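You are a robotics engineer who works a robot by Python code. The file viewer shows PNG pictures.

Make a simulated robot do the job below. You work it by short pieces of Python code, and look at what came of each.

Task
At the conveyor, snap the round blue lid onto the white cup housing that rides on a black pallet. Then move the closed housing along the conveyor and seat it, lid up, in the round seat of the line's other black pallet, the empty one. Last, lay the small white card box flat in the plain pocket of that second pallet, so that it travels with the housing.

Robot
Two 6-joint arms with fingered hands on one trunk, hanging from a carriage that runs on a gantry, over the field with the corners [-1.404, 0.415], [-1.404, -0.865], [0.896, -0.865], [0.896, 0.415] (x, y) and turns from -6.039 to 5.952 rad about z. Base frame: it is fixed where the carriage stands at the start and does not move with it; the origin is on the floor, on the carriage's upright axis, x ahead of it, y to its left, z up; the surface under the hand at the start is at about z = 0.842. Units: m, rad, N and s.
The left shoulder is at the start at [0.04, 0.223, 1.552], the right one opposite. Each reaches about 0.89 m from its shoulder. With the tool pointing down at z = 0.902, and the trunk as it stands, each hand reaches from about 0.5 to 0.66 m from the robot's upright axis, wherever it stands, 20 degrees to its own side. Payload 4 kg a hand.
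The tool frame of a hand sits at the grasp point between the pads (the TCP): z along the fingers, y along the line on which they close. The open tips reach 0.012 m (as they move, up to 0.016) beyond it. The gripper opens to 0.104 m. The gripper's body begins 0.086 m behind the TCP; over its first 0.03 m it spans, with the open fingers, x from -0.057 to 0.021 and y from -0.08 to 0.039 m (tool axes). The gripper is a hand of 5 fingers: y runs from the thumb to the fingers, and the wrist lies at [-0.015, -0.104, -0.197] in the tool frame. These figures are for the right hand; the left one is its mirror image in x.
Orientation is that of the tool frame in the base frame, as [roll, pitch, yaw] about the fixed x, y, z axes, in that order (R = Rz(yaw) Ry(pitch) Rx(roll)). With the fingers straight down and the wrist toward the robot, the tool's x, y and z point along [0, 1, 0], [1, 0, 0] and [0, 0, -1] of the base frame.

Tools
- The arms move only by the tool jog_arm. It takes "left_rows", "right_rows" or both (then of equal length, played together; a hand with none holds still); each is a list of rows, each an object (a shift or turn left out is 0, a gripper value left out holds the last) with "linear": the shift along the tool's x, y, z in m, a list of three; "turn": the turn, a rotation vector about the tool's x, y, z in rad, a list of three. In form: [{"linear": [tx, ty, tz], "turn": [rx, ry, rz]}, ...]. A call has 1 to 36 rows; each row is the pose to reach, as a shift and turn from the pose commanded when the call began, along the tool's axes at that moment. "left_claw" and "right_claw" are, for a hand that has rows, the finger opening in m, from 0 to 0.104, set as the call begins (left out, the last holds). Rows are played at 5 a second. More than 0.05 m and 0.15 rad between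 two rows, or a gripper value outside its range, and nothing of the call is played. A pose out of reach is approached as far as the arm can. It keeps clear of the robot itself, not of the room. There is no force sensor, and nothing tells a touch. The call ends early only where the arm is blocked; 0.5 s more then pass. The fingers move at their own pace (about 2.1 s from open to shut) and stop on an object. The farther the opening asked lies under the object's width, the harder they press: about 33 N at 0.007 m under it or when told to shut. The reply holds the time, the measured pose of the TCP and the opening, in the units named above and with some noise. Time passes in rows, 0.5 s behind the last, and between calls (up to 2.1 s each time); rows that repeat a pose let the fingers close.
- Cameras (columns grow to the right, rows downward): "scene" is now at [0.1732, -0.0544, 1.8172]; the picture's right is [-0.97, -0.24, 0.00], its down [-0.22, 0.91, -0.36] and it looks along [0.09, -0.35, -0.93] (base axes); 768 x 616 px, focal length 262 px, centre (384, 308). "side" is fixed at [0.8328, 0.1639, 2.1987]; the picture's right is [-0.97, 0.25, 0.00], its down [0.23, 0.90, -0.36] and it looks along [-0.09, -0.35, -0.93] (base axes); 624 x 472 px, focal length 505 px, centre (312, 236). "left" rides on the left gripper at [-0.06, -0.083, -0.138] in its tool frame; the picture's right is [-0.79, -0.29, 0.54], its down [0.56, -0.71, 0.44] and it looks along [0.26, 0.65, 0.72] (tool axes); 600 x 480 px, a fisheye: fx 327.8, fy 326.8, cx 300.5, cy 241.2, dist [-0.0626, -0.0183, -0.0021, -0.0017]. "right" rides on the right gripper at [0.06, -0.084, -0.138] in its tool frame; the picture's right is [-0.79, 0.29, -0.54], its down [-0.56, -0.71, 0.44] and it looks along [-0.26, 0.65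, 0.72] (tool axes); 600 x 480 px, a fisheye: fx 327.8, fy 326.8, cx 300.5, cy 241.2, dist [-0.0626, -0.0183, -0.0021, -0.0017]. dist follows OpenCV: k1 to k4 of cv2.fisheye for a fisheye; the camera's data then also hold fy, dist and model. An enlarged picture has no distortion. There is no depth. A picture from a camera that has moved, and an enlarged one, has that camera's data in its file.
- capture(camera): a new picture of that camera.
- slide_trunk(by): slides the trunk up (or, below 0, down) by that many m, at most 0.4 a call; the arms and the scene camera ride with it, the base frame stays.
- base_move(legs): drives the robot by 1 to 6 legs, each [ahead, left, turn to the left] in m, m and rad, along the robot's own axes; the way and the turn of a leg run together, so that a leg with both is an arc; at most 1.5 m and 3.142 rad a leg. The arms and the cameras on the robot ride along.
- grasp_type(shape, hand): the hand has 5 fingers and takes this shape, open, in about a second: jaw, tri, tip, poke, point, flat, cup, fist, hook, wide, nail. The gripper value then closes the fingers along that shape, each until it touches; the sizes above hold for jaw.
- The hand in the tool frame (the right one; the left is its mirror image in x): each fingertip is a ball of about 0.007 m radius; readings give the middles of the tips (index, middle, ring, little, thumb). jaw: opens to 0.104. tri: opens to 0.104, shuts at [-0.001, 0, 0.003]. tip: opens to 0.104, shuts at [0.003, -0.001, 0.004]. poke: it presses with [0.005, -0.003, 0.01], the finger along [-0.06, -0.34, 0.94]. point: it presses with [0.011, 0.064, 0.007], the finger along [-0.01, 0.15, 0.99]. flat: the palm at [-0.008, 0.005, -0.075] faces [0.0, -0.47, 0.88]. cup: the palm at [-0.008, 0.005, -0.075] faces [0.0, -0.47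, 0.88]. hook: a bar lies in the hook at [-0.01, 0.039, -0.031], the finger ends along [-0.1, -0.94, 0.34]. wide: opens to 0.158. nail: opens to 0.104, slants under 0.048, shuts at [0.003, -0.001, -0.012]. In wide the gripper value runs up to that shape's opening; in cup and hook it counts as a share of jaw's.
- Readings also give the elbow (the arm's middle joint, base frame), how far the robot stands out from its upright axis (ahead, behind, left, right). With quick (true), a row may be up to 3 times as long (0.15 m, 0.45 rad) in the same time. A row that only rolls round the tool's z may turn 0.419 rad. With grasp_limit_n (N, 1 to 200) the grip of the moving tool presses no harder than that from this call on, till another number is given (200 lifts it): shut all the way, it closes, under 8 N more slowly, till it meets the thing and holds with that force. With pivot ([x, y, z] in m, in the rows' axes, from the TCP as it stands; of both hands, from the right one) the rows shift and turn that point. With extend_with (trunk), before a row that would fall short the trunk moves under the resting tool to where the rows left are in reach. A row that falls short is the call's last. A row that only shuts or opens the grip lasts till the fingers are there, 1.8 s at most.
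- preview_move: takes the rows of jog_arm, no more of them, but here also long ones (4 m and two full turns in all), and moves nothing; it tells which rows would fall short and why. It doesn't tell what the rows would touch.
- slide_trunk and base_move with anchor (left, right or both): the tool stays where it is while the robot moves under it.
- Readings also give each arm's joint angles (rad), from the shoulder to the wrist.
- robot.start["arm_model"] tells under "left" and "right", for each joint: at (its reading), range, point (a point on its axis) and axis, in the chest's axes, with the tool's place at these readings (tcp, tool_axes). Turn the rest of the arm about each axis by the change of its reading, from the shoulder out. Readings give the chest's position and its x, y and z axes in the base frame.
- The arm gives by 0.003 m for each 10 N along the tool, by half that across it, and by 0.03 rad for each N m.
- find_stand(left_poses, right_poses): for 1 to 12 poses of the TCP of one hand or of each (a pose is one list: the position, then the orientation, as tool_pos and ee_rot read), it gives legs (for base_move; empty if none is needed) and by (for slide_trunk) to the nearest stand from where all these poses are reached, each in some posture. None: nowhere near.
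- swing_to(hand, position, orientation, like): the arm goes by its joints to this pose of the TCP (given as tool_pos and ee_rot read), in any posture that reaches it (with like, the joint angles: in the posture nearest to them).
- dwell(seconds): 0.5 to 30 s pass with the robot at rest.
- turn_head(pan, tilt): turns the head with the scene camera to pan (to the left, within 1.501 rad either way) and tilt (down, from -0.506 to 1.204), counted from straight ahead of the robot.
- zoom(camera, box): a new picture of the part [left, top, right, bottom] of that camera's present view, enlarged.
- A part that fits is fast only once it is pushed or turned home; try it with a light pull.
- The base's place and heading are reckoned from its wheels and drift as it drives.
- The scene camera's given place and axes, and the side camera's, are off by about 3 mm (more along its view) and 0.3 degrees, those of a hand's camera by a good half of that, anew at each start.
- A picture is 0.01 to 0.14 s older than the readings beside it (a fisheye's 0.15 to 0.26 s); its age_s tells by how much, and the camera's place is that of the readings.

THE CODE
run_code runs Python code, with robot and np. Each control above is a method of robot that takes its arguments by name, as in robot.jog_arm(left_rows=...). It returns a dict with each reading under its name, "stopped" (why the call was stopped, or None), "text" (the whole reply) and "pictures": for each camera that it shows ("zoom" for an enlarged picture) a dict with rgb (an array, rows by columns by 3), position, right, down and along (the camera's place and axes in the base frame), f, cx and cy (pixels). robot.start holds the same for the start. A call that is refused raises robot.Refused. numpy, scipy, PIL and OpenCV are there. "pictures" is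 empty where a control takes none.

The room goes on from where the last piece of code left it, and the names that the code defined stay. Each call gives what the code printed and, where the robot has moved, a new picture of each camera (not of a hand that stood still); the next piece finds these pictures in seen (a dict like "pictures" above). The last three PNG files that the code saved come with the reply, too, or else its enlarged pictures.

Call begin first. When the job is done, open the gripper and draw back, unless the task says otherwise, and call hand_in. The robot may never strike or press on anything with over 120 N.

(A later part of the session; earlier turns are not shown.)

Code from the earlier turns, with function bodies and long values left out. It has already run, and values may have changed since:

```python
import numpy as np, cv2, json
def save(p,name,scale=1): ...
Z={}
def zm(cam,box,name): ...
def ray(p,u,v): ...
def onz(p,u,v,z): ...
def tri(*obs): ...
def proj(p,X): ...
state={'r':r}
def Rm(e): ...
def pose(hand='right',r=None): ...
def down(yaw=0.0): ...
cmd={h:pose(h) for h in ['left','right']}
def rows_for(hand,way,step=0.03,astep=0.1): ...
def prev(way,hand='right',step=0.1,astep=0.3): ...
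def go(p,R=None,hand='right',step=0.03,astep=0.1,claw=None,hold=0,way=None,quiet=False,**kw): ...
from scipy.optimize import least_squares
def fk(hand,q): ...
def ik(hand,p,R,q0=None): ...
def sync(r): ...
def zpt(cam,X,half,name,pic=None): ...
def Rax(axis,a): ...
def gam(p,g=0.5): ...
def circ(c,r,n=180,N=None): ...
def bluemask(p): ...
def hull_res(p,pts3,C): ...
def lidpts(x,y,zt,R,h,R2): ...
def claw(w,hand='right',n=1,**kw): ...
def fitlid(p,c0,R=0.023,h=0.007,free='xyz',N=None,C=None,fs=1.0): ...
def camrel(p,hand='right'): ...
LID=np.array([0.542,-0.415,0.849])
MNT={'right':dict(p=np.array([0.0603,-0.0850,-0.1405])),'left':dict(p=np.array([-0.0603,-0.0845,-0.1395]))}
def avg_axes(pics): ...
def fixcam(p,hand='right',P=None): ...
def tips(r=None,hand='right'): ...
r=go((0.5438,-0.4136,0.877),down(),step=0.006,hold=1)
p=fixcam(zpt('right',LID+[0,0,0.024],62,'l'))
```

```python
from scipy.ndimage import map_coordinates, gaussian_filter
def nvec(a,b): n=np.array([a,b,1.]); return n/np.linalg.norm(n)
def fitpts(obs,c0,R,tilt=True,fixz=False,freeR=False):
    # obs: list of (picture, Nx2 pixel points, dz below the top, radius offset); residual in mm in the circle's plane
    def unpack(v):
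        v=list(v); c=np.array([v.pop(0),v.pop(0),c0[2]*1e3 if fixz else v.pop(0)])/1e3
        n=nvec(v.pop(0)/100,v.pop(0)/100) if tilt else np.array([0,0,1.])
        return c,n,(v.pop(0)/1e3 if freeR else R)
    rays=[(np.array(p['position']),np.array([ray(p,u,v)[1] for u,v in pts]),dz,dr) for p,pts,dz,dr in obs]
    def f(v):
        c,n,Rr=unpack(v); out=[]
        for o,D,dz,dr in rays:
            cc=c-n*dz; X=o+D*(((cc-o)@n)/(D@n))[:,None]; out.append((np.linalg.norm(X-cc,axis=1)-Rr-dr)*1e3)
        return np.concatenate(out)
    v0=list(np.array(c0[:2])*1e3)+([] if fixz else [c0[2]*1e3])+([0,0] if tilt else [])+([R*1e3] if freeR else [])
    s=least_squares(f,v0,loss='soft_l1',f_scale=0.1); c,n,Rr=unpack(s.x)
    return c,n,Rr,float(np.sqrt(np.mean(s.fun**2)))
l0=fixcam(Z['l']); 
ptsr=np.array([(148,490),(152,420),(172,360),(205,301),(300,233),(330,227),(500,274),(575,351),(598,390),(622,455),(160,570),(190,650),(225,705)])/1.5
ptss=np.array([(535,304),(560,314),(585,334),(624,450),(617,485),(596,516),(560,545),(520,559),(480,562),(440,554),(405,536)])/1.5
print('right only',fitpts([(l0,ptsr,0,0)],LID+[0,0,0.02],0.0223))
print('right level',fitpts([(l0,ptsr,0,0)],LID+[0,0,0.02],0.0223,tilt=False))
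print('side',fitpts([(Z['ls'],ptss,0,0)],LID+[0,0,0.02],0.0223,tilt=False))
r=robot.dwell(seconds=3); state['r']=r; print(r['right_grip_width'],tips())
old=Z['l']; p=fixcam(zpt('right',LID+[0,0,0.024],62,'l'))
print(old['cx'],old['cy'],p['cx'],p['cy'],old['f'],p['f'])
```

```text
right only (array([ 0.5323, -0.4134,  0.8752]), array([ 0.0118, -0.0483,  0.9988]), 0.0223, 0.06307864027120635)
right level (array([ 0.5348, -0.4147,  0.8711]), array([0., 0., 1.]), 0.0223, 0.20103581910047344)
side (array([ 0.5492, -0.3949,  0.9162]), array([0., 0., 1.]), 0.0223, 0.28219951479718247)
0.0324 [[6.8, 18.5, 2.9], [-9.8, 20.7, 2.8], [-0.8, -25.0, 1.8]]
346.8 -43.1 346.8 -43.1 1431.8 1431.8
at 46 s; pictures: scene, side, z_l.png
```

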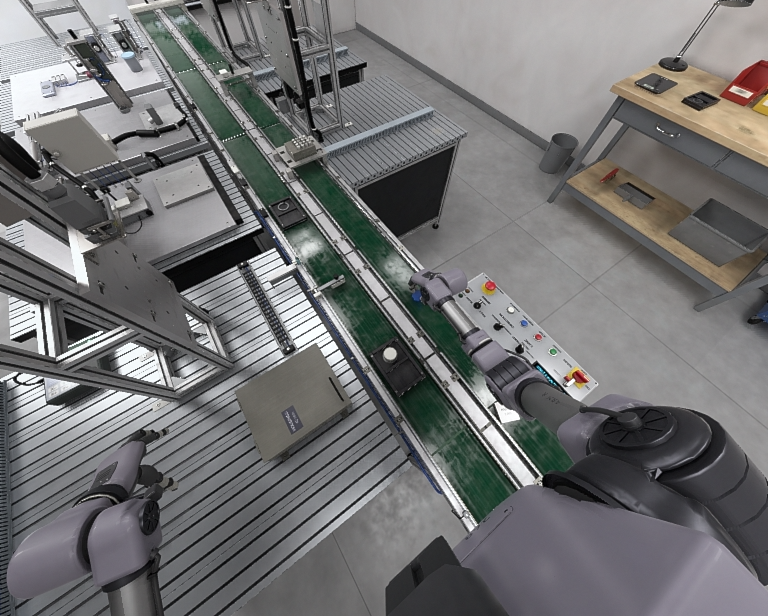

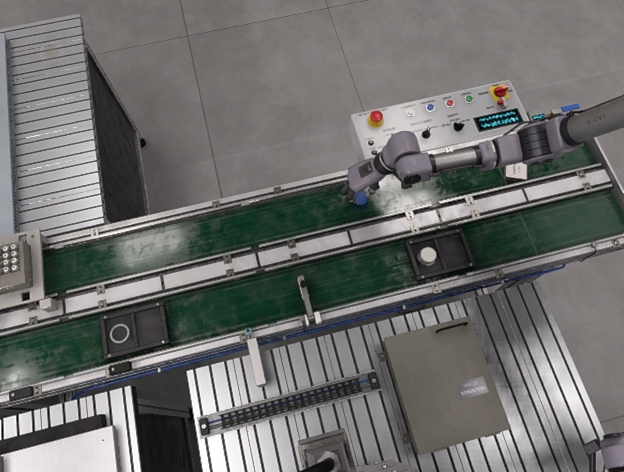

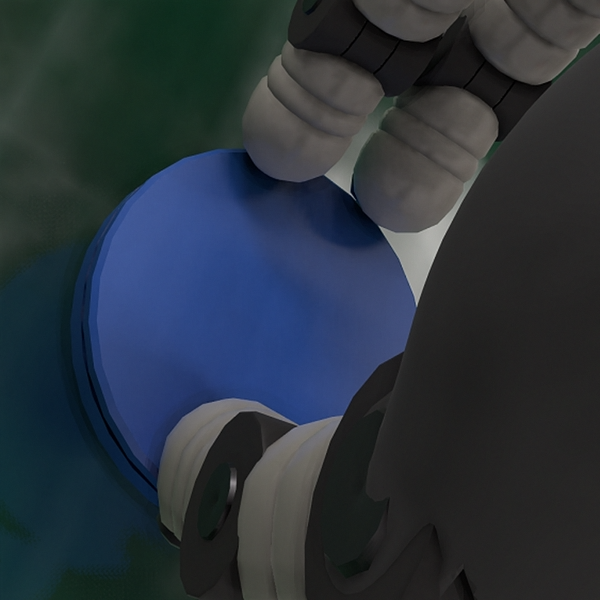

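```python
r=go(None,way=[((0.5438,-0.4136,0.925),down()),((0.50,-0.31,0.925),down())],step=0.008); print(tips())
if r['right_grip_width']>0.025:
    r=robot.base_move(legs=[[-0.04,0.10,0]]); print(r['text'])
    before=cmd['right']; sync(r)
```

```text
right pos [ 0.4991 -0.3102  0.9263] err mm [-0.9 -0.2  1.3] rot err [ 0.      0.0016 -0.0008] grip 0.0324 chest [-0.001, -0.0002, 1.4542]
[[6.8, 18.5, 2.9], [-9.8, 20.7, 2.8], [-0.8, -25.0, 1.8]]
time_s: 52.1
left_tool_pos: [0.4095, 0.4774, 1.0692]
left_ee_rot: [3.141, 0.001, 1.571]
left_grip_width: 0.1036
left_shape: jaw
left_fingertips: [[-0.0111, 0.058, 0.0031], [0.0102, 0.0588, 0.0039], [0.0316, 0.0583, 0.0006], [0.055, 0.0553, -0.0178], [0.0004, -0.0589, 0.0025]]
left_joint angles: [-0.094, 0.579, 0.0, 2.14, 0.429, -1.333, 0.309]
left_elbow: [0.0052, 0.5108, 1.1655]
right_tool_pos: [0.4597, -0.2123, 0.9266]
right_ee_rot: [-3.14, 0.0, 1.57]
right_grip_width: 0.0324
right_shape: tri
right_fingertips: [[0.0068, 0.0185, 0.0029], [-0.0098, 0.0207, 0.0028], [-0.0268, -0.0046, -0.0657], [-0.0426, -0.0076, -0.0709], [-0.0008, -0.025, 0.0018]]
right_joint angles: [0.042, 0.115, 0.0, 1.655, 0.11, -1.052, 0.01]
right_elbow: [0.0431, -0.1648, 1.1152]
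trunk travel left (down, up): [-0.628, 0.172]
robot x, y, heading: [-0.0357, 0.0952, -0.003]
stands out: [0.559, 0.094, 0.486, 0.373]
chest position: [-0.0408, 0.0985, 1.4558]
chest axes: [[1.0, 0.0001, 0.0], [-0.0001, 1.0, -0.0002], [0.0, 0.0002, 1.0]]
head pan, tilt: [-0.599, 1.098]
at 52 s; pictures: scene, right, left, side
```

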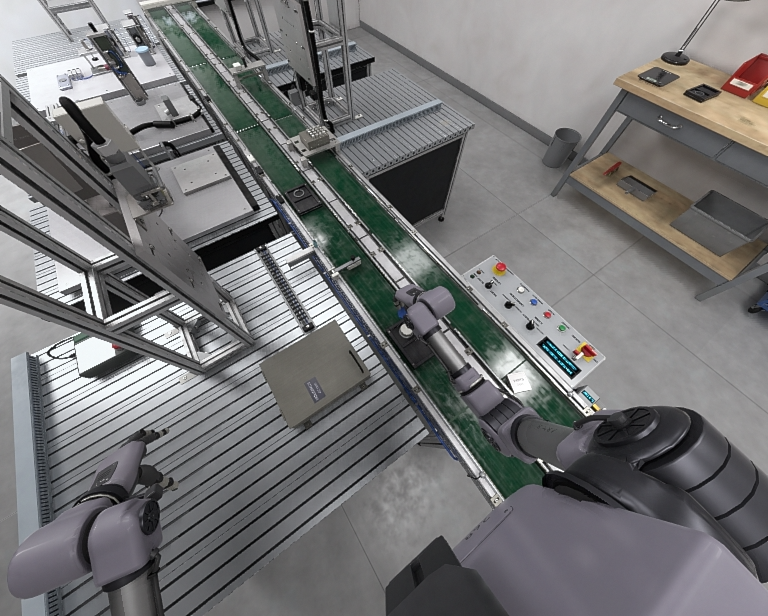

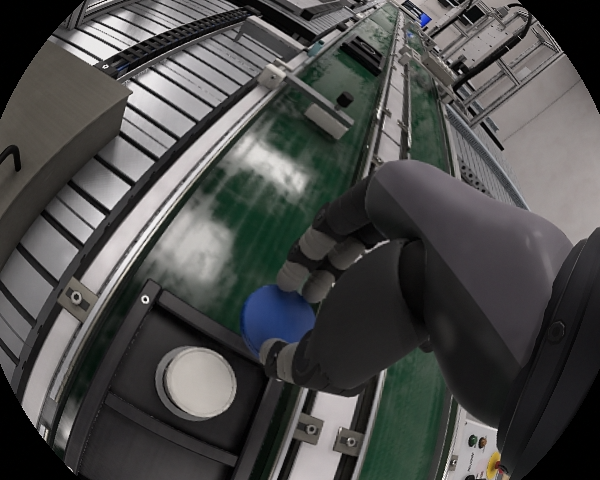

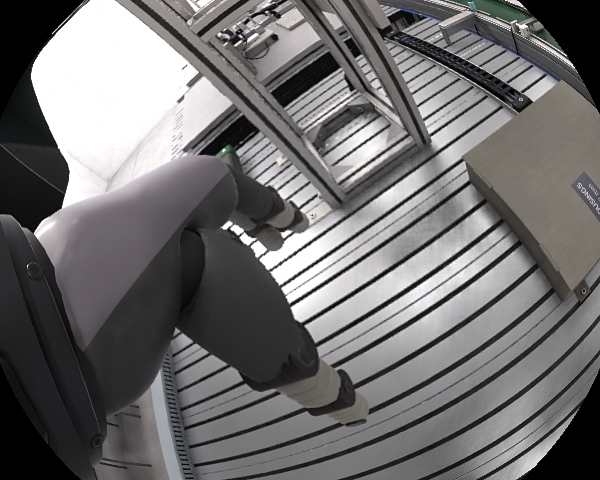

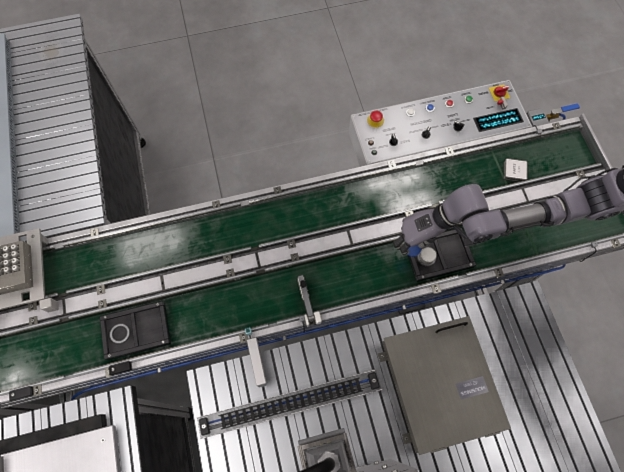

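```python
cmd['right']=(cmd['right'][0],down()); cmd['left']=(cmd['left'][0],down())
sc,sd=seen['scene'],seen['side']
for a,b in [((335,320),(385,337)),((370,371),(476,312)),((297,428),(509,428)),((260,362),(417,455))]:
    print(tri((sc,*a),(sd,*b)))
pr=robot.capture(camera='right')['pictures']['right']
u,v=proj(pr,cmd['right'][0]+[0,0,-0.004])[0]; print(u,v)
p=fixcam(zm('right',[225,250,349,374],'l2'))
print(p['cx'],p['cy'],p['f'])
ph=fixcam(zm('right',[140,325,255,440],'h2'))
best=[]
ch=np.array(state['r']['chest position'])
for yaw in [-0.6,-0.9,-1.2]:
  for pit in [0.5,0.8]:
    for P in [(0.42,0.2,0.97),(0.42,0.13,0.97),(0.35,0.2,0.97),(0.48,0.13,0.97)]:
        R=Rax([0,0,1],yaw)@Rax([0,1,0],-pit)@down()
        q,e=ik('left',np.array(P)-ch,R,state['r']['left_joint angles'])
        cam=np.array(P)+R@MNT['left']['p']; d=np.array([0.409,-0.197,0.89])-cam
        pc=fixcam(seen['left'],'left',(np.array(P),R))
        if e<1e-3: print(yaw,pit,P,q.round(2),'cam',cam.round(2),'px',proj(pc,[0.409,-0.197,0.89])[0].round(),'elb',(fk('left',q)[2][3]+ch).round(2))
```

```text
(array([ 0.5917, -0.0107,  0.8727]), [0.9, 0.9])
(array([ 0.3563, -0.0088,  0.9231]), [2.3, 2.3])
(array([0.3534, 0.2719, 0.8383]), [9.3, 9.3])
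(array([0.6011, 0.2756, 0.8658]), [5.1, 5.1])
290.28625734901885 308.56077580747694
365.9 -38.5 1430.2
-0.6 0.5 (0.42, 0.2, 0.97) [-0.2  -0.18  0.    1.94  0.64 -0.87 -0.92] cam [0.27 0.23 1.05] px [534. 107.] elb [-0.04  0.26  1.12]
-0.6 0.5 (0.35, 0.2, 0.97) [-0.41 -0.21  0.    2.1   0.69 -0.88 -1.  ] cam [0.2  0.23 1.05] px [498. 115.] elb [-0.11  0.25  1.13]
-0.6 0.5 (0.48, 0.13, 0.97) [-0.02 -0.36  0.    1.72  0.48 -0.83 -0.95] cam [0.33 0.16 1.05] px [565. 124.] elb [0.02 0.2  1.13]
-0.6 0.8 (0.42, 0.2, 0.97) [-0.26 -0.01  0.    1.85  1.31 -0.62 -1.35] cam [0.25 0.24 1.01] px [562. 149.] elb [-0.06  0.32  1.12]
-0.6 0.8 (0.42, 0.13, 0.97) [-0.26 -0.24  0.    1.83  1.14 -0.67 -1.42] cam [0.25 0.17 1.01] px [555. 169.] elb [-0.06  0.24  1.12]
-0.6 0.8 (0.35, 0.2, 0.97) [-0.45  0.    0.    2.    1.4  -0.6  -1.44] cam [0.18 0.24 1.01] px [530. 163.] elb [-0.12  0.32  1.13]
-0.6 0.8 (0.48, 0.13, 0.97) [-0.08 -0.21  0.    1.67  1.13 -0.64 -1.37] cam [0.31 0.17 1.01] px [587. 155.] elb [0.   0.25 1.12]
-0.9 0.5 (0.42, 0.2, 0.97) [-0.09 -0.01  0.    1.87  0.93 -1.08 -1.06] cam [0.29 0.27 1.05] px [471. 125.] elb [-0.    0.32  1.11]
-0.9 0.5 (0.42, 0.13, 0.97) [-0.09 -0.25  0.    1.84  0.74 -1.11 -1.13] cam [0.29 0.2  1.05] px [468. 144.] elb [0.   0.24 1.12]
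-0.9 0.5 (0.35, 0.2, 0.97) [-0.3  -0.01  0.    2.05  0.95 -1.07 -1.08] cam [0.22 0.27 1.05] px [435. 139.] elb [-0.07  0.32  1.12]
-0.9 0.5 (0.48, 0.13, 0.97) [ 0.09 -0.21  0.    1.65  0.76 -1.07 -1.1 ] cam [0.35 0.2  1.05] px [505. 131.] elb [0.06 0.25 1.12]
-0.9 0.8 (0.42, 0.2, 0.97) [-0.13  0.14  0.    1.73  1.52 -0.89 -1.43] cam [0.27 0.29 1.01] px [506. 177.] elb [-0.01  0.37  1.11]
-0.9 0.8 (0.42, 0.13, 0.97) [-0.13 -0.08  0.    1.74  1.3  -0.93 -1.43] cam [0.27 0.22 1.01] px [501. 193.] elb [-0.01  0.29  1.11]
-0.9 0.8 (0.35, 0.2, 0.97) [-0.33  0.17  0.    1.9   1.56 -0.85 -1.46] cam [0.2  0.29 1.01] px [473. 194.] elb [-0.08  0.38  1.12]
-0.9 0.8 (0.48, 0.13, 0.97) [ 0.05 -0.07  0.    1.55  1.32 -0.91 -1.43] cam [0.33 0.22 1.01] px [535. 175.] elb [0.05 0.3  1.11]
-1.2 0.5 (0.42, 0.2, 0.97) [ 0.05  0.08  0.    1.72  1.15 -1.32 -1.22] cam [0.31 0.31 1.05] px [410. 153.] elb [0.05 0.35 1.11]
-1.2 0.5 (0.42, 0.13, 0.97) [ 0.05 -0.13  0.    1.71  0.94 -1.34 -1.24] cam [0.31 0.24 1.05] px [410. 169.] elb [0.05 0.28 1.12]
-1.2 0.5 (0.35, 0.2, 0.97) [-0.16  0.1   0.    1.93  1.16 -1.3  -1.2 ] cam [0.24 0.31 1.05] px [375. 171.] elb [-0.02  0.36  1.11]
-1.2 0.5 (0.48, 0.13, 0.97) [ 0.23 -0.11  0.    1.49  0.97 -1.3  -1.26] cam [0.37 0.24 1.05] px [445. 151.] elb [0.11 0.29 1.13]
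-1.2 0.8 (0.42, 0.2, 0.97) [ 0.05  0.2   0.    1.53  1.63 -1.21 -1.51] cam [0.31 0.33 1.01] px [448. 209.] elb [0.05 0.39 1.12]
-1.2 0.8 (0.42, 0.13, 0.97) [ 0.04  0.01  0.    1.56  1.44 -1.21 -1.48] cam [0.31 0.26 1.01] px [446. 223.] elb [0.04 0.33 1.11]
-1.2 0.8 (0.35, 0.2, 0.97) [-0.16  0.24  0.    1.74  1.66 -1.16 -1.51] cam [0.24 0.33 1.01] px [415. 229.] elb [-0.02  0.4   1.12]
-1.2 0.8 (0.48, 0.13, 0.97) [ 0.23  0.01  0.    1.33  1.45 -1.2  -1.53] cam [0.37 0.26 1.01] px [480. 203.] elb [0.11 0.33 1.13]
at 52 s; pictures: z_l2.png, z_h2.png
```

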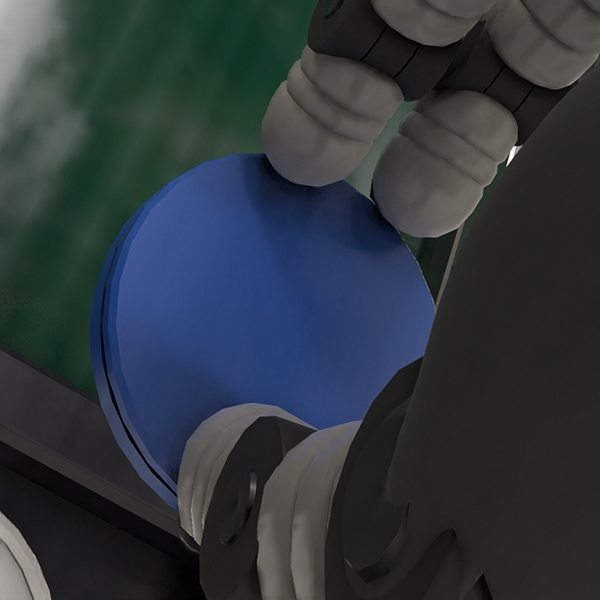

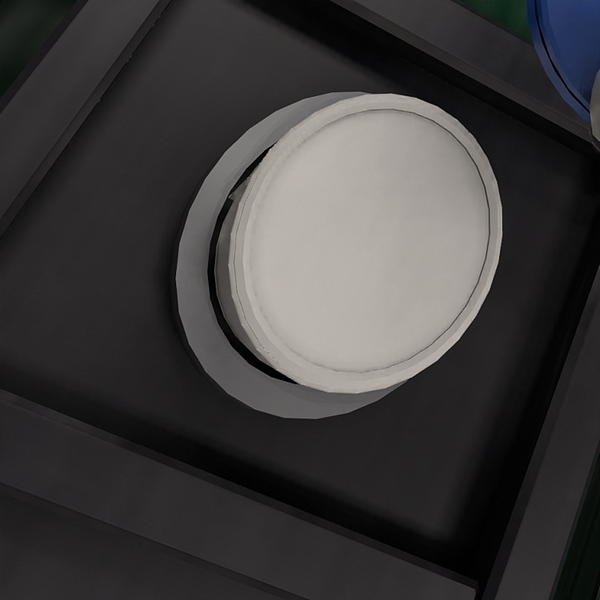

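```python
RL=Rax([0,0,1],-0.9)@Rax([0,1,0],-0.85)@down()
way=[((0.44,0.33,1.07),Rax([0,0,1],-0.5)@Rax([0,1,0],-0.4)@down()),((0.46,0.16,0.985),RL)]
t=prev(way,'left'); print(t)
if 'every row' in t:
    r=go(None,way=way,hand='left',hold=1)
    pl=zpt('left',[0.435,-0.205,0.9],45,'L1')
```

```text
every row is in reach
left fingertips at the last pose, as now bent (base frame): [[0.477, 0.121, 1.028], [0.494, 0.133, 1.028], [0.509, 0.149, 1.031], [0.517, 0.176, 1.04], [0.437, 0.189, 0.941]]
left pos [0.4616 0.1605 0.9873] err mm [1.6 0.5 2.3] rot err [-0.0008 -0.0032  0.0022] grip 0.1036 chest [-0.0409, 0.099, 1.4558]
at 55 s; pictures: scene, left, side, z_L1.png
```

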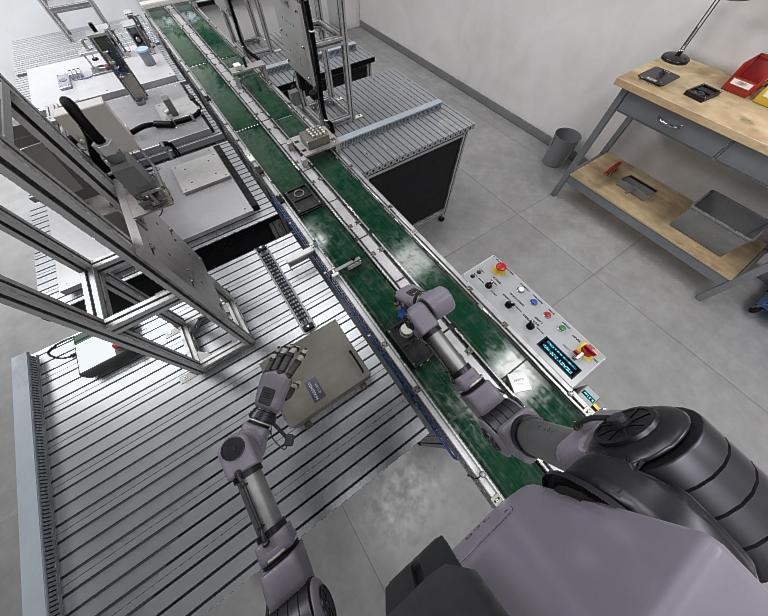

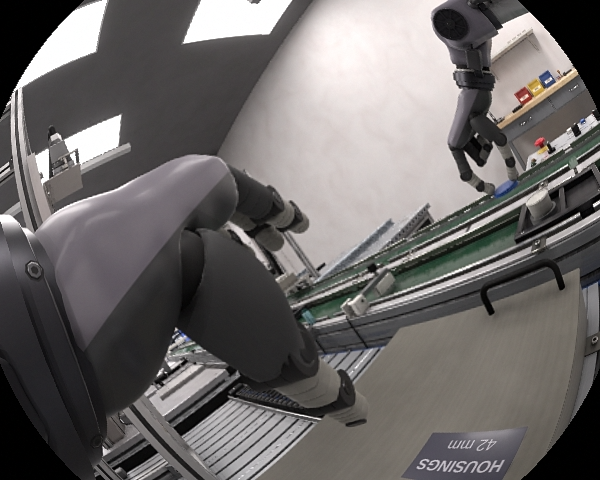

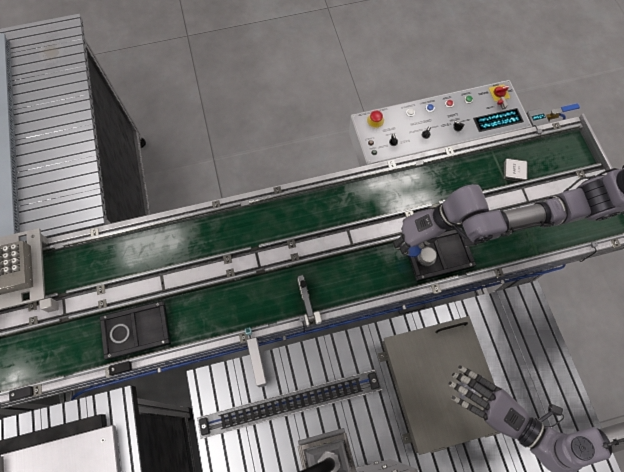

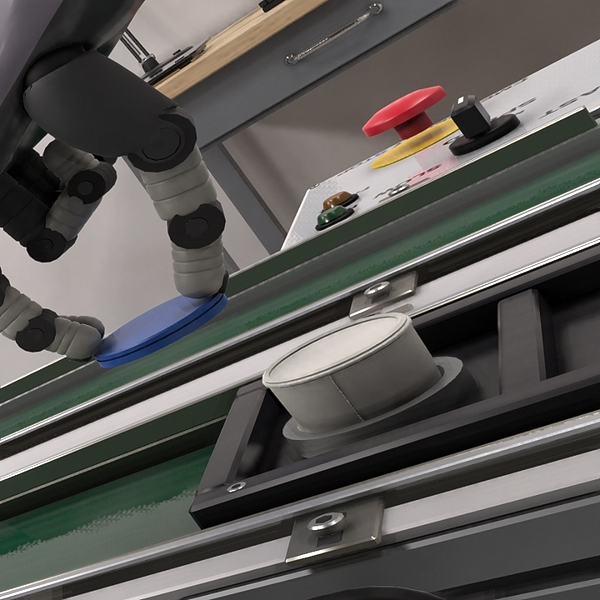

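```python
def upright(p,X,width,n=800,m=None):
    m=m or n
    o=np.array(p['position']); a=np.array(X)-o; d=np.linalg.norm(a); a/=d
    rt=np.cross(a,[0,0,1.]); rt/=np.linalg.norm(rt); dn=np.cross(a,rt); f=n*d/width
    uu,vv=np.meshgrid(np.arange(n)+0.5,np.arange(m)+0.5)
    D=a+((uu-n/2)/f)[...,None]*rt+((vv-m/2)/f)[...,None]*dn
    uv=proj(p,o+D.reshape(-1,3)).reshape(m,n,2).astype(np.float32)-0.5
    img=cv2.remap(np.ascontiguousarray(p['rgb']),uv[...,0],uv[...,1],cv2.INTER_CUBIC)
    return dict(rgb=img,position=o,right=rt,down=dn,along=a,f=f,cx=n/2,cy=m/2)
Ll=zpt('left',[0.456,-0.212,0.917],22,'Ll'); Lh=zpt('left',[0.409,-0.197,0.878],22,'Lh')
Ul=upright(Ll,[0.456,-0.212,0.917],0.07,900,600); Uh=upright(Lh,[0.409,-0.197,0.878],0.07,900,700)
save(gam(Ul,0.7),'u1.png'); save(gam(Uh,0.7),'u2.png')
```

```text
at 55 s; pictures: z_Lh.png, u1.png, u2.png
```

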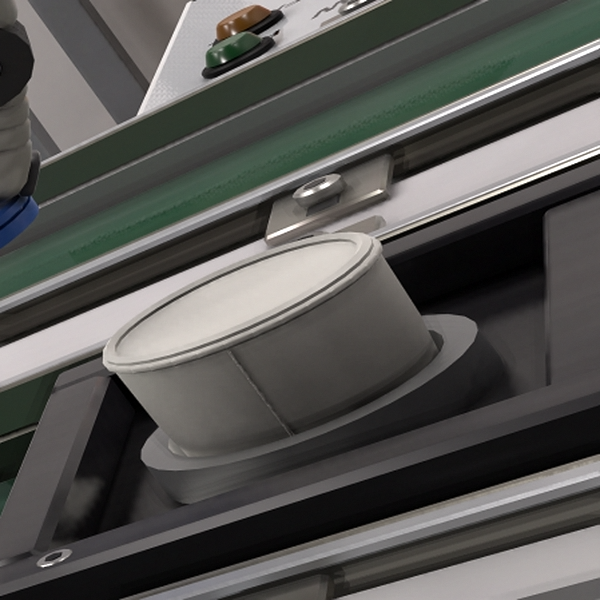

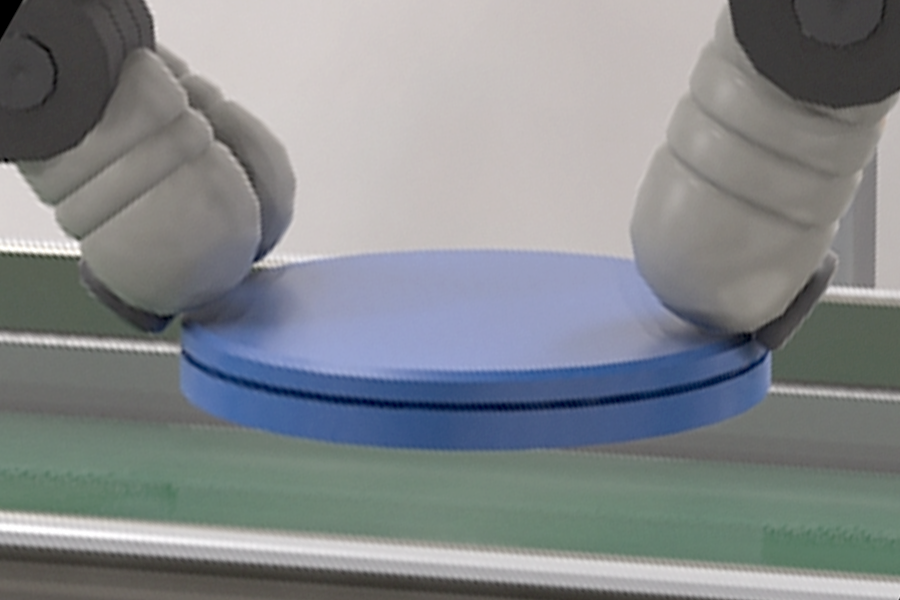

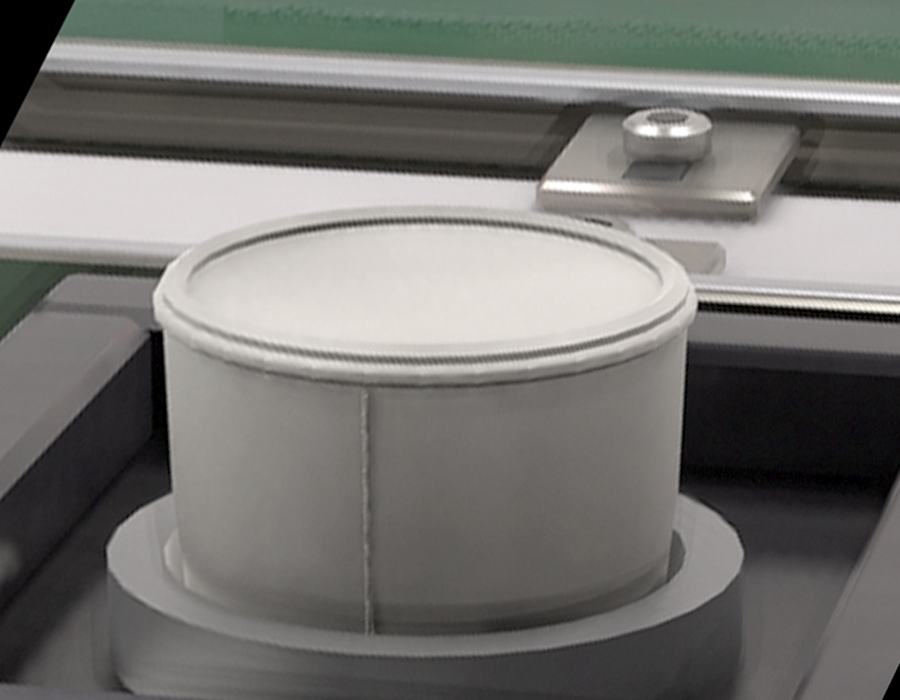

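```python
def edgefit(items,c0,free='xyz',n0=(0,0),iters=(1.2,0.6,0.35),draw=None):
    # items: (picture, channel function, [(radius, dz, a0, a1, sign)]) ; angles are counted from the direction toward the camera
    v=np.r_[np.array(c0)*1e3,n0,0.0]; act=[i for i,k in enumerate('xyz') if k in free]+([3,4] if 't' in free else [])+([5] if 'r' in free else [])
    ims=[gaussian_filter(ch(p['rgb'].astype(float)),1.0) for p,ch,_ in items]
    def P3(v,r,dz,ang):
        n=nvec(v[3]/100,v[4]/100); e1=np.array([1.,0,0]); e1-=n*(e1@n); e1/=np.linalg.norm(e1); e2=np.cross(n,e1)
        return v[:3]/1e3-n*dz+(r+v[5]/1e3)*(np.outer(np.cos(ang),e1)+np.outer(np.sin(ang),e2))
    for win in iters:
        M=[]
        for (p,ch,arcs),im in zip(items,ims):
            d=np.array(p['position'])-v[:3]/1e3; a0=np.arctan2(d[1],d[0]); s=p['f']/abs(d@p['along'])/1e3
            for r,dz,b0,b1,sg in arcs:
                ang=a0+np.radians(np.arange(b0,b1,2.0)); uv=proj(p,P3(v,r,dz,ang)); t=proj(p,P3(v,r,dz,ang+0.01))-uv
                nr=np.c_[t[:,1],-t[:,0]]; nr/=np.linalg.norm(nr,axis=1)[:,None]
                nr*=np.sign(np.sum(nr*(uv-proj(p,P3(v,0,dz,ang))),1))[:,None]
                ss=np.arange(-win*s,win*s,0.25); pts=uv[:,None,:]+ss[None,:,None]*nr[:,None,:]
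                val=map_coordinates(im,[pts[...,1]-0.5,pts[...,0]-0.5],order=1)
                g=-val if sg==0 else sg*np.gradient(val,axis=1)
                k=np.argmax(g,1); ok=(k>0)&(k<len(ss)-1)
                M.append((p,r,dz,ang[ok],(uv+ss[k][:,None]*nr)[ok],nr[ok],s))
        def f(w):
            x=v.copy(); x[act]=w
            return np.concatenate([np.sum((proj(p,P3(x,r,dz,ang))-e)*nr,1)/s for p,r,dz,ang,e,nr,s in M])
        sol=least_squares(f,v[act],loss='cauchy',f_scale=0.08); v[act]=sol.x
    if draw:
        for i,(p,ch,arcs) in enumerate(items):
            im=cv2.resize(gam(p,0.7),None,fx=1.5,fy=1.5,interpolation=cv2.INTER_CUBIC)
            for pp,r,dz,ang,e,nr,s in M:
                if pp is p:
                    for a in proj(p,P3(v,r,dz,np.linspace(0,6.283,120))): cv2.circle(im,tuple((a*1.5).astype(int)),1,(255,255,0),-1)
                    for a in e: cv2.circle(im,tuple((a*1.5).astype(int)),1,(255,0,0),-1)
            save(im,f'{draw}{i}.png')
    return v,float(np.median(np.abs(sol.fun)))
lum=lambda a:a.mean(2)
# housing: dark groove on its top, in both hand cameras
hp=np.array([(362,111),(420,115),(465,150),(489,205),(484,260),(455,315),(410,358),(350,372),(300,355),(262,310),(251,250),(262,195),(300,140)],float)
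c,n,Rr,e=fitpts([(ph,hp,0,0)],[0.409,-0.197,0.885],0.0187,tilt=False,fixz=True,freeR=True); print(c,Rr,e)
print(tri((ph,*proj(ph,c)[0]),(Uh,426,286)))
print('lid',tri((p,*proj(p,[0.4597-0.0045,-0.2123-0.001,0.9266-0.009])[0]),(Ul,476,315)))
print(np.linalg.norm(Uh['position']-[0.409,-0.197,0.885]),Uh['position'])
```

```text
[ 0.408  -0.1952  0.885 ] 0.01844582857519482 0.18919956245029068
(array([ 0.4094, -0.1954,  0.8834]), [1.1, 1.1])
lid (array([ 0.4553, -0.2141,  0.9158]), [0.8, 0.8])
0.47123044256499386 [0.3142 0.246  1.0147]
at 55 s; pictures: none, as the robot has not moved
```

```python
blue=lambda a:(a[...,2]-a[...,0])*1.0
bl2=lambda a:100*(a[...,2]-0.5*a[...,1]-0.5*a[...,0])/(a.sum(2)+30)
Ulf=Ul;Uhf=Uh
HarcsL=[(0.0187,0.0001,120,240,0),(0.0211,0.0009,60,100,-1),(0.0211,0.0009,260,300,-1)]
vl,e=edgefit([(Ul,lum,[(0.023,0.0026,-80,80,0)]),(Ul,bl2,[(0.023,0.006,-75,75,-1),(0.0224,0.0,150,215,-1),(0.023,0.004,82,92,-1),(0.023,0.004,268,278,-1)])],[0.4553,-0.213,0.9158],free='xzt',draw='el'); print('lid left',vl,e)
vr,e=edgefit([(p,lum,[(0.023,0.0026,-75,5,0)]),(p,bl2,[(0.023,0.006,-70,5,-1),(0.023,0.0006,-125,-95,-1),(0.023,0.0006,155,180,-1)])],[0.4553,-0.2135,0.9175],free='xyz',n0=vl[3:5],draw='er'); print('lid right',vr,e)
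```

```text
lid left [ 454.2503 -213.      916.3059   -0.222     0.8439    0.    ] 0.05313057534026794
lid right [ 453.1256 -213.092   918.669    -0.222     0.8439    0.    ] 0.14542625899645897
at 55 s; pictures: el1.png, er0.png, er1.png
```

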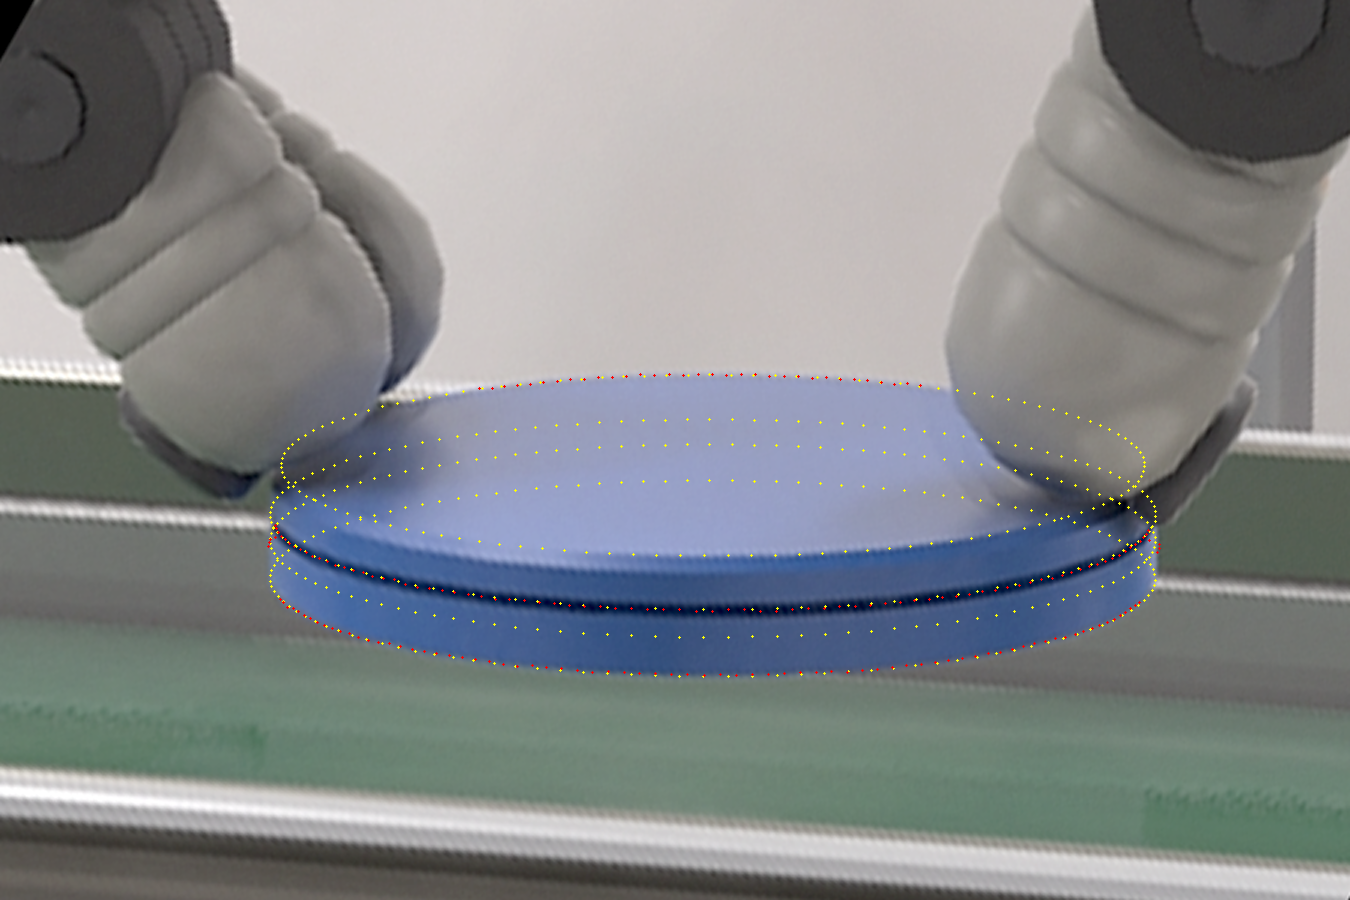

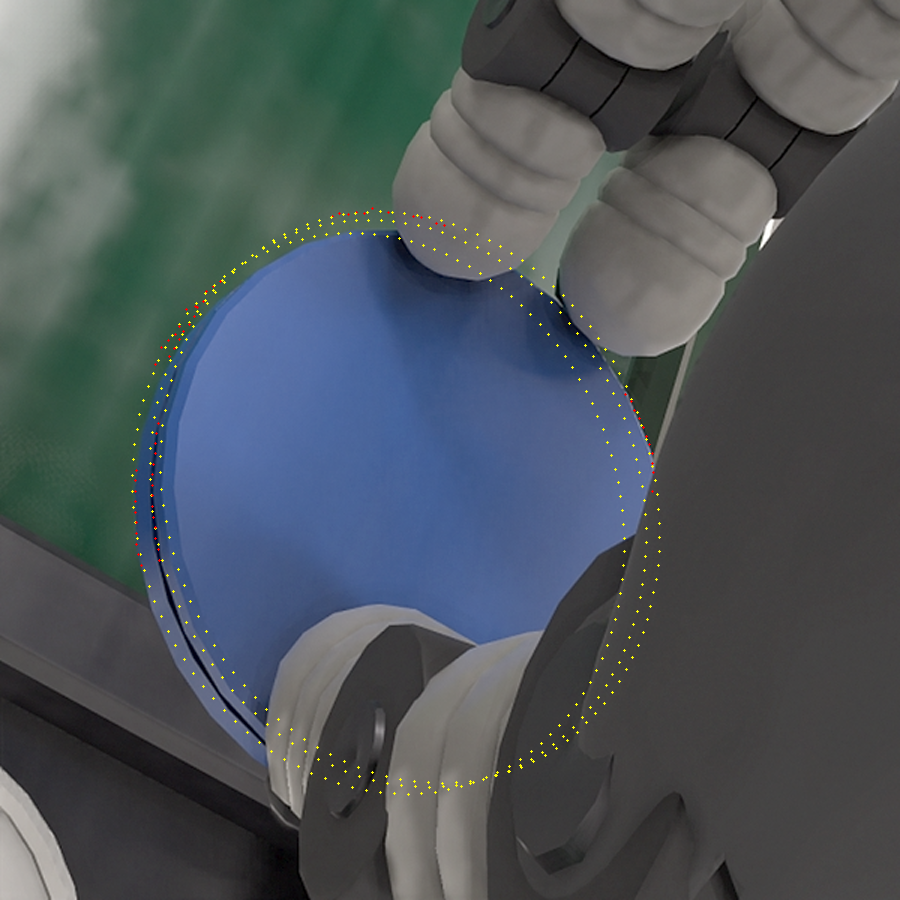

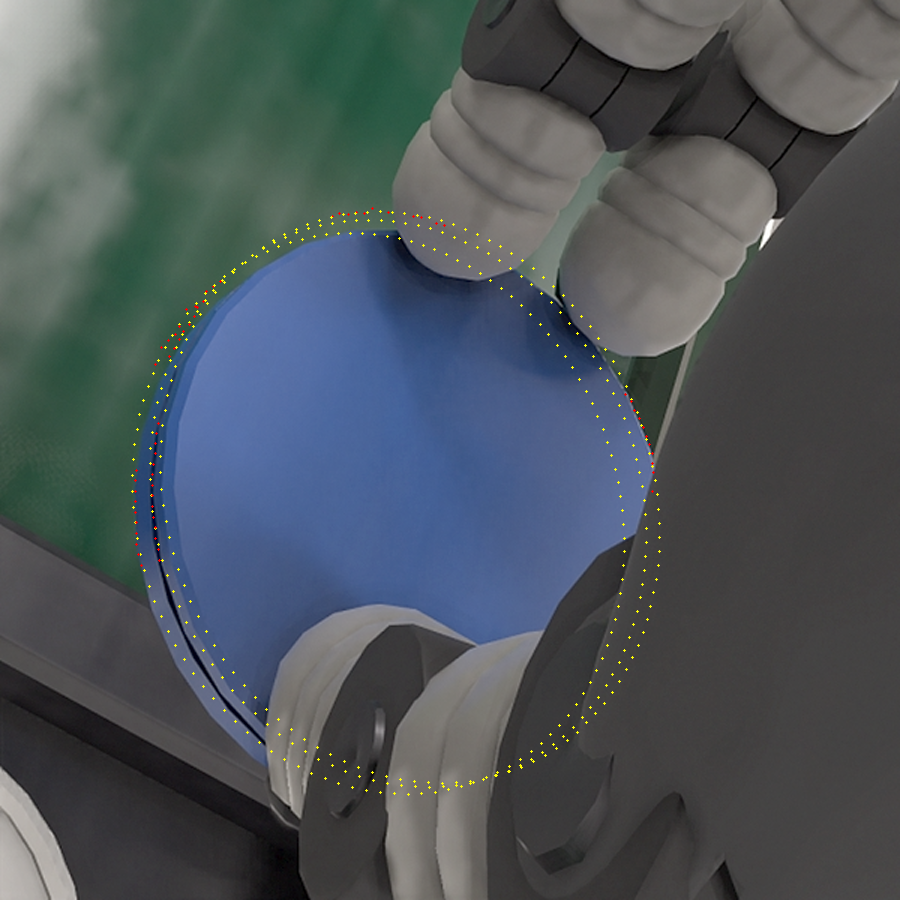

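```python
def fit_lid_r(p,c0,n0=(0,0),free='xyz',draw=None):
    return edgefit([(p,lum,[(0.023,0.0026,-50,25,0)]),(p,bl2,[(0.023,0.006,-60,25,-1),(0.0229,0.0005,-112,-92,-1),(0.0225,0.0,165,182,-1)])],c0,free=free,n0=n0,draw=draw,iters=(1.5,0.8,0.4,0.3))
def fit_lid_l(U,c0,free='xzt',draw=None):
    return edgefit([(U,lum,[(0.023,0.0026,-80,80,0)]),(U,bl2,[(0.023,0.006,-75,75,-1),(0.0224,0.0,150,215,-1),(0.023,0.004,82,92,-1),(0.023,0.004,268,278,-1)])],c0,free=free,draw=draw,iters=(1.5,0.8,0.4,0.3))
vr,e=fit_lid_r(p,[0.4518,-0.2137,0.9178],vl[3:5],draw='er'); print('lid right',vr,e)
vh,e=edgefit([(ph,lum,[(0.0185,0.0,100,290,0),(0.0211,0.0008,90,270,-1),(0.0211,0.0008,-60,-40,-1)])],[0.408,-0.1952,0.885],free='xyz',draw='eh'); print('housing right',vh,e)
vhl,e=edgefit([(Uh,lum,[(0.0185,0.0,120,240,0),(0.0211,0.0009,75,110,-1),(0.0211,0.0009,260,285,-1)])],[0.4106,-0.195,0.8835],free='xzr',draw='ehl'); print('housing left',vhl,e)
```

```text
lid right [ 451.3437 -213.7101  919.6321   -0.222     0.8439    0.    ] 0.03048395250915535
housing right [ 407.955  -195.4421  884.648     0.        0.        0.    ] 0.0387795911110255
housing left [ 410.5228 -195.      883.7461    0.        0.       -0.055 ] 0.02397666533983648
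at 55 s; pictures: er1.png, eh0.png, ehl0.png
```

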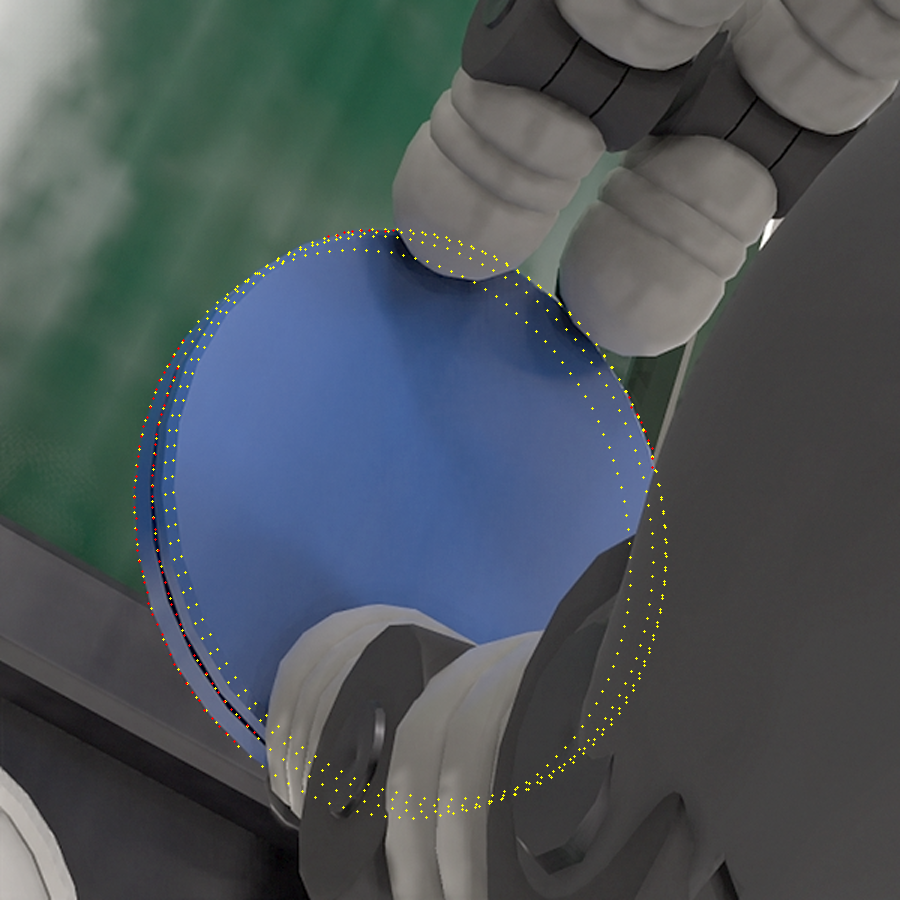

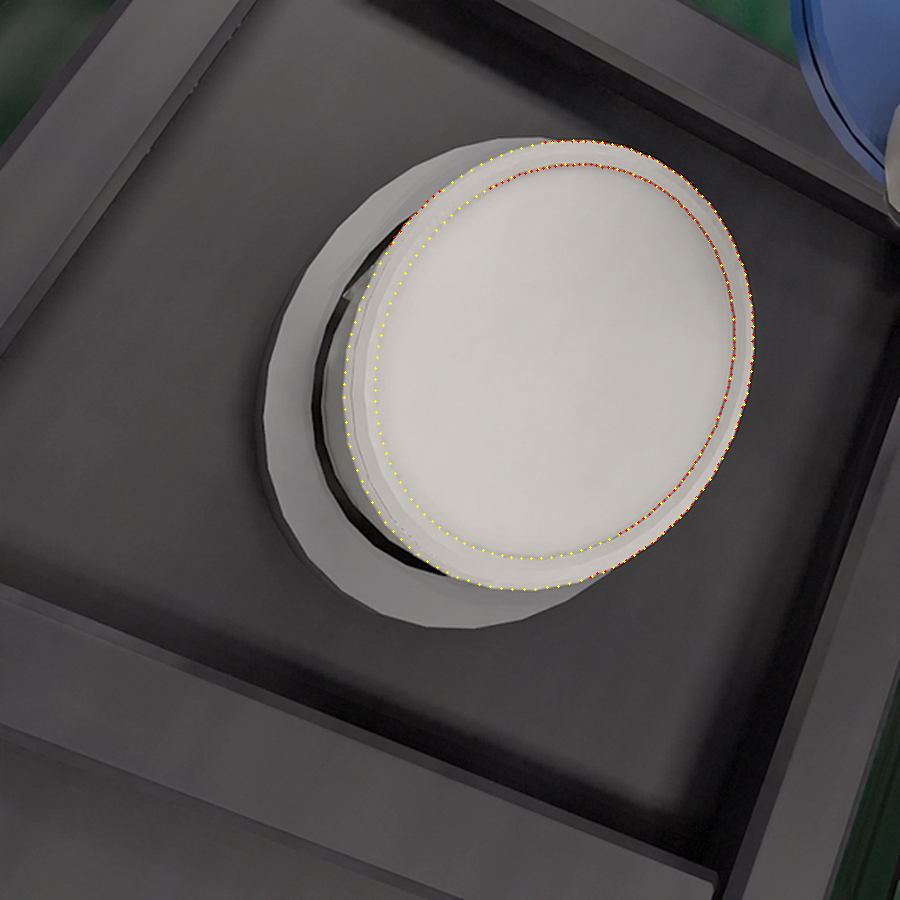

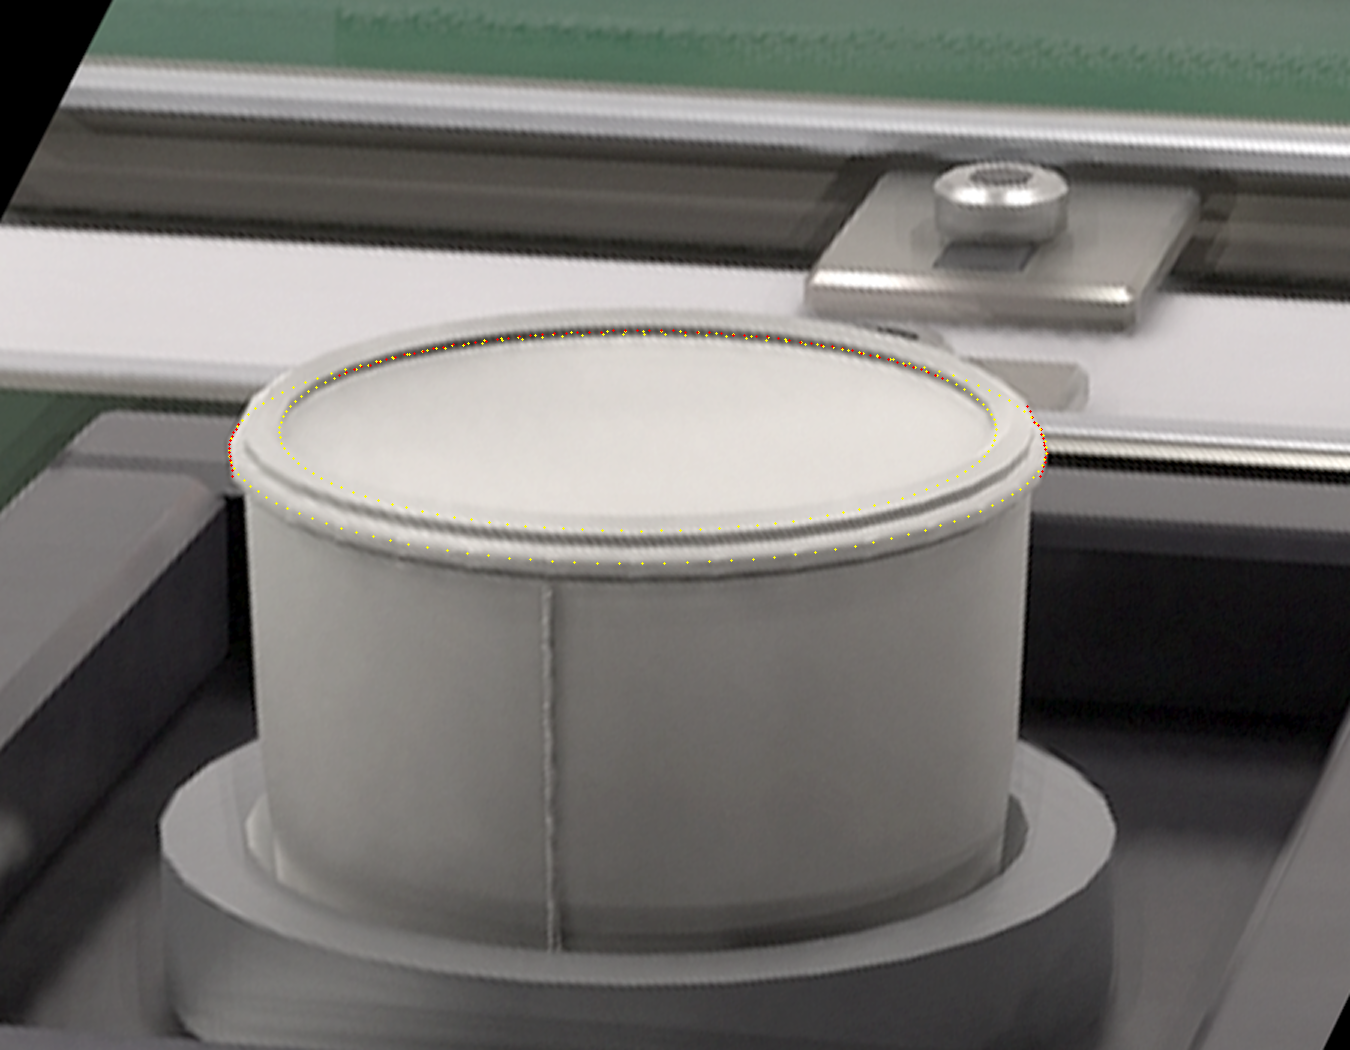

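```python
P0=cmd['right'][0].copy(); lid_off=np.array([0.45260,-0.21470,0.9172])-P0
HO=np.array([0.40796,-0.19544,0.88465]); HL=np.array([0.41052,-0.195,0.88375])
Pt=P0+np.array([-0.0443,0.0193,0])
r=go(None,way=[(Pt,down()),(Pt+[0,0,-0.0204],down())],step=0.006,hold=2); print(tips())
Lfix={k:Lh[k] for k in ['position','right','down','along']}
def look(gapz,draw=True):
    L=zpt('left',HL+[0,0,0.003],23,'Lh'); L=dict(L); L.update(Lfix)
    U=upright(L,HL+[0,0,0.002],0.07,900,700)
    pR=fixcam(zm('right',[205,255,335,385],'l2'))
    return U,pR
U,pR=look(0.012)
save(gam(U,0.7),'u1.png')
vl,e=fit_lid_l(U,HL+[0,0,0.012]); print('lid left',vl,e,'rel',vl[:3]-HL*1e3)
vr,e=fit_lid_r(pR,cmd['right'][0]+lid_off,vl[3:5],draw='er'); print('lid right',vr,e,vr[:3]-cmd['right'][0]*1e3)
save(gam(pR,0.7),'u2.png',1.5); save(gam(U,0.7),'u3.png')
```

```text
right pos [ 0.4151 -0.1931  0.9052] err mm [-0.3 -0.1 -1. ] rot err [ 0.      0.0016 -0.0008] grip 0.0324 chest [-0.0409, 0.0989, 1.4558]
[[6.8, 18.5, 2.9], [-9.8, 20.7, 2.8], [-0.8, -25.0, 1.8]]
lid left [ 409.2373 -195.      896.301     0.3433    0.9271    0.    ] 0.06580752824218795 rel [-1.2827  0.     12.551 ]
lid right [ 406.9985 -194.4085  899.3662    0.3433    0.9271    0.    ] 0.05734492836235608 [-8.4015 -1.4085 -6.8338]
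at 59 s; pictures: scene, right, side, er1.png, u2.png, u3.png
```

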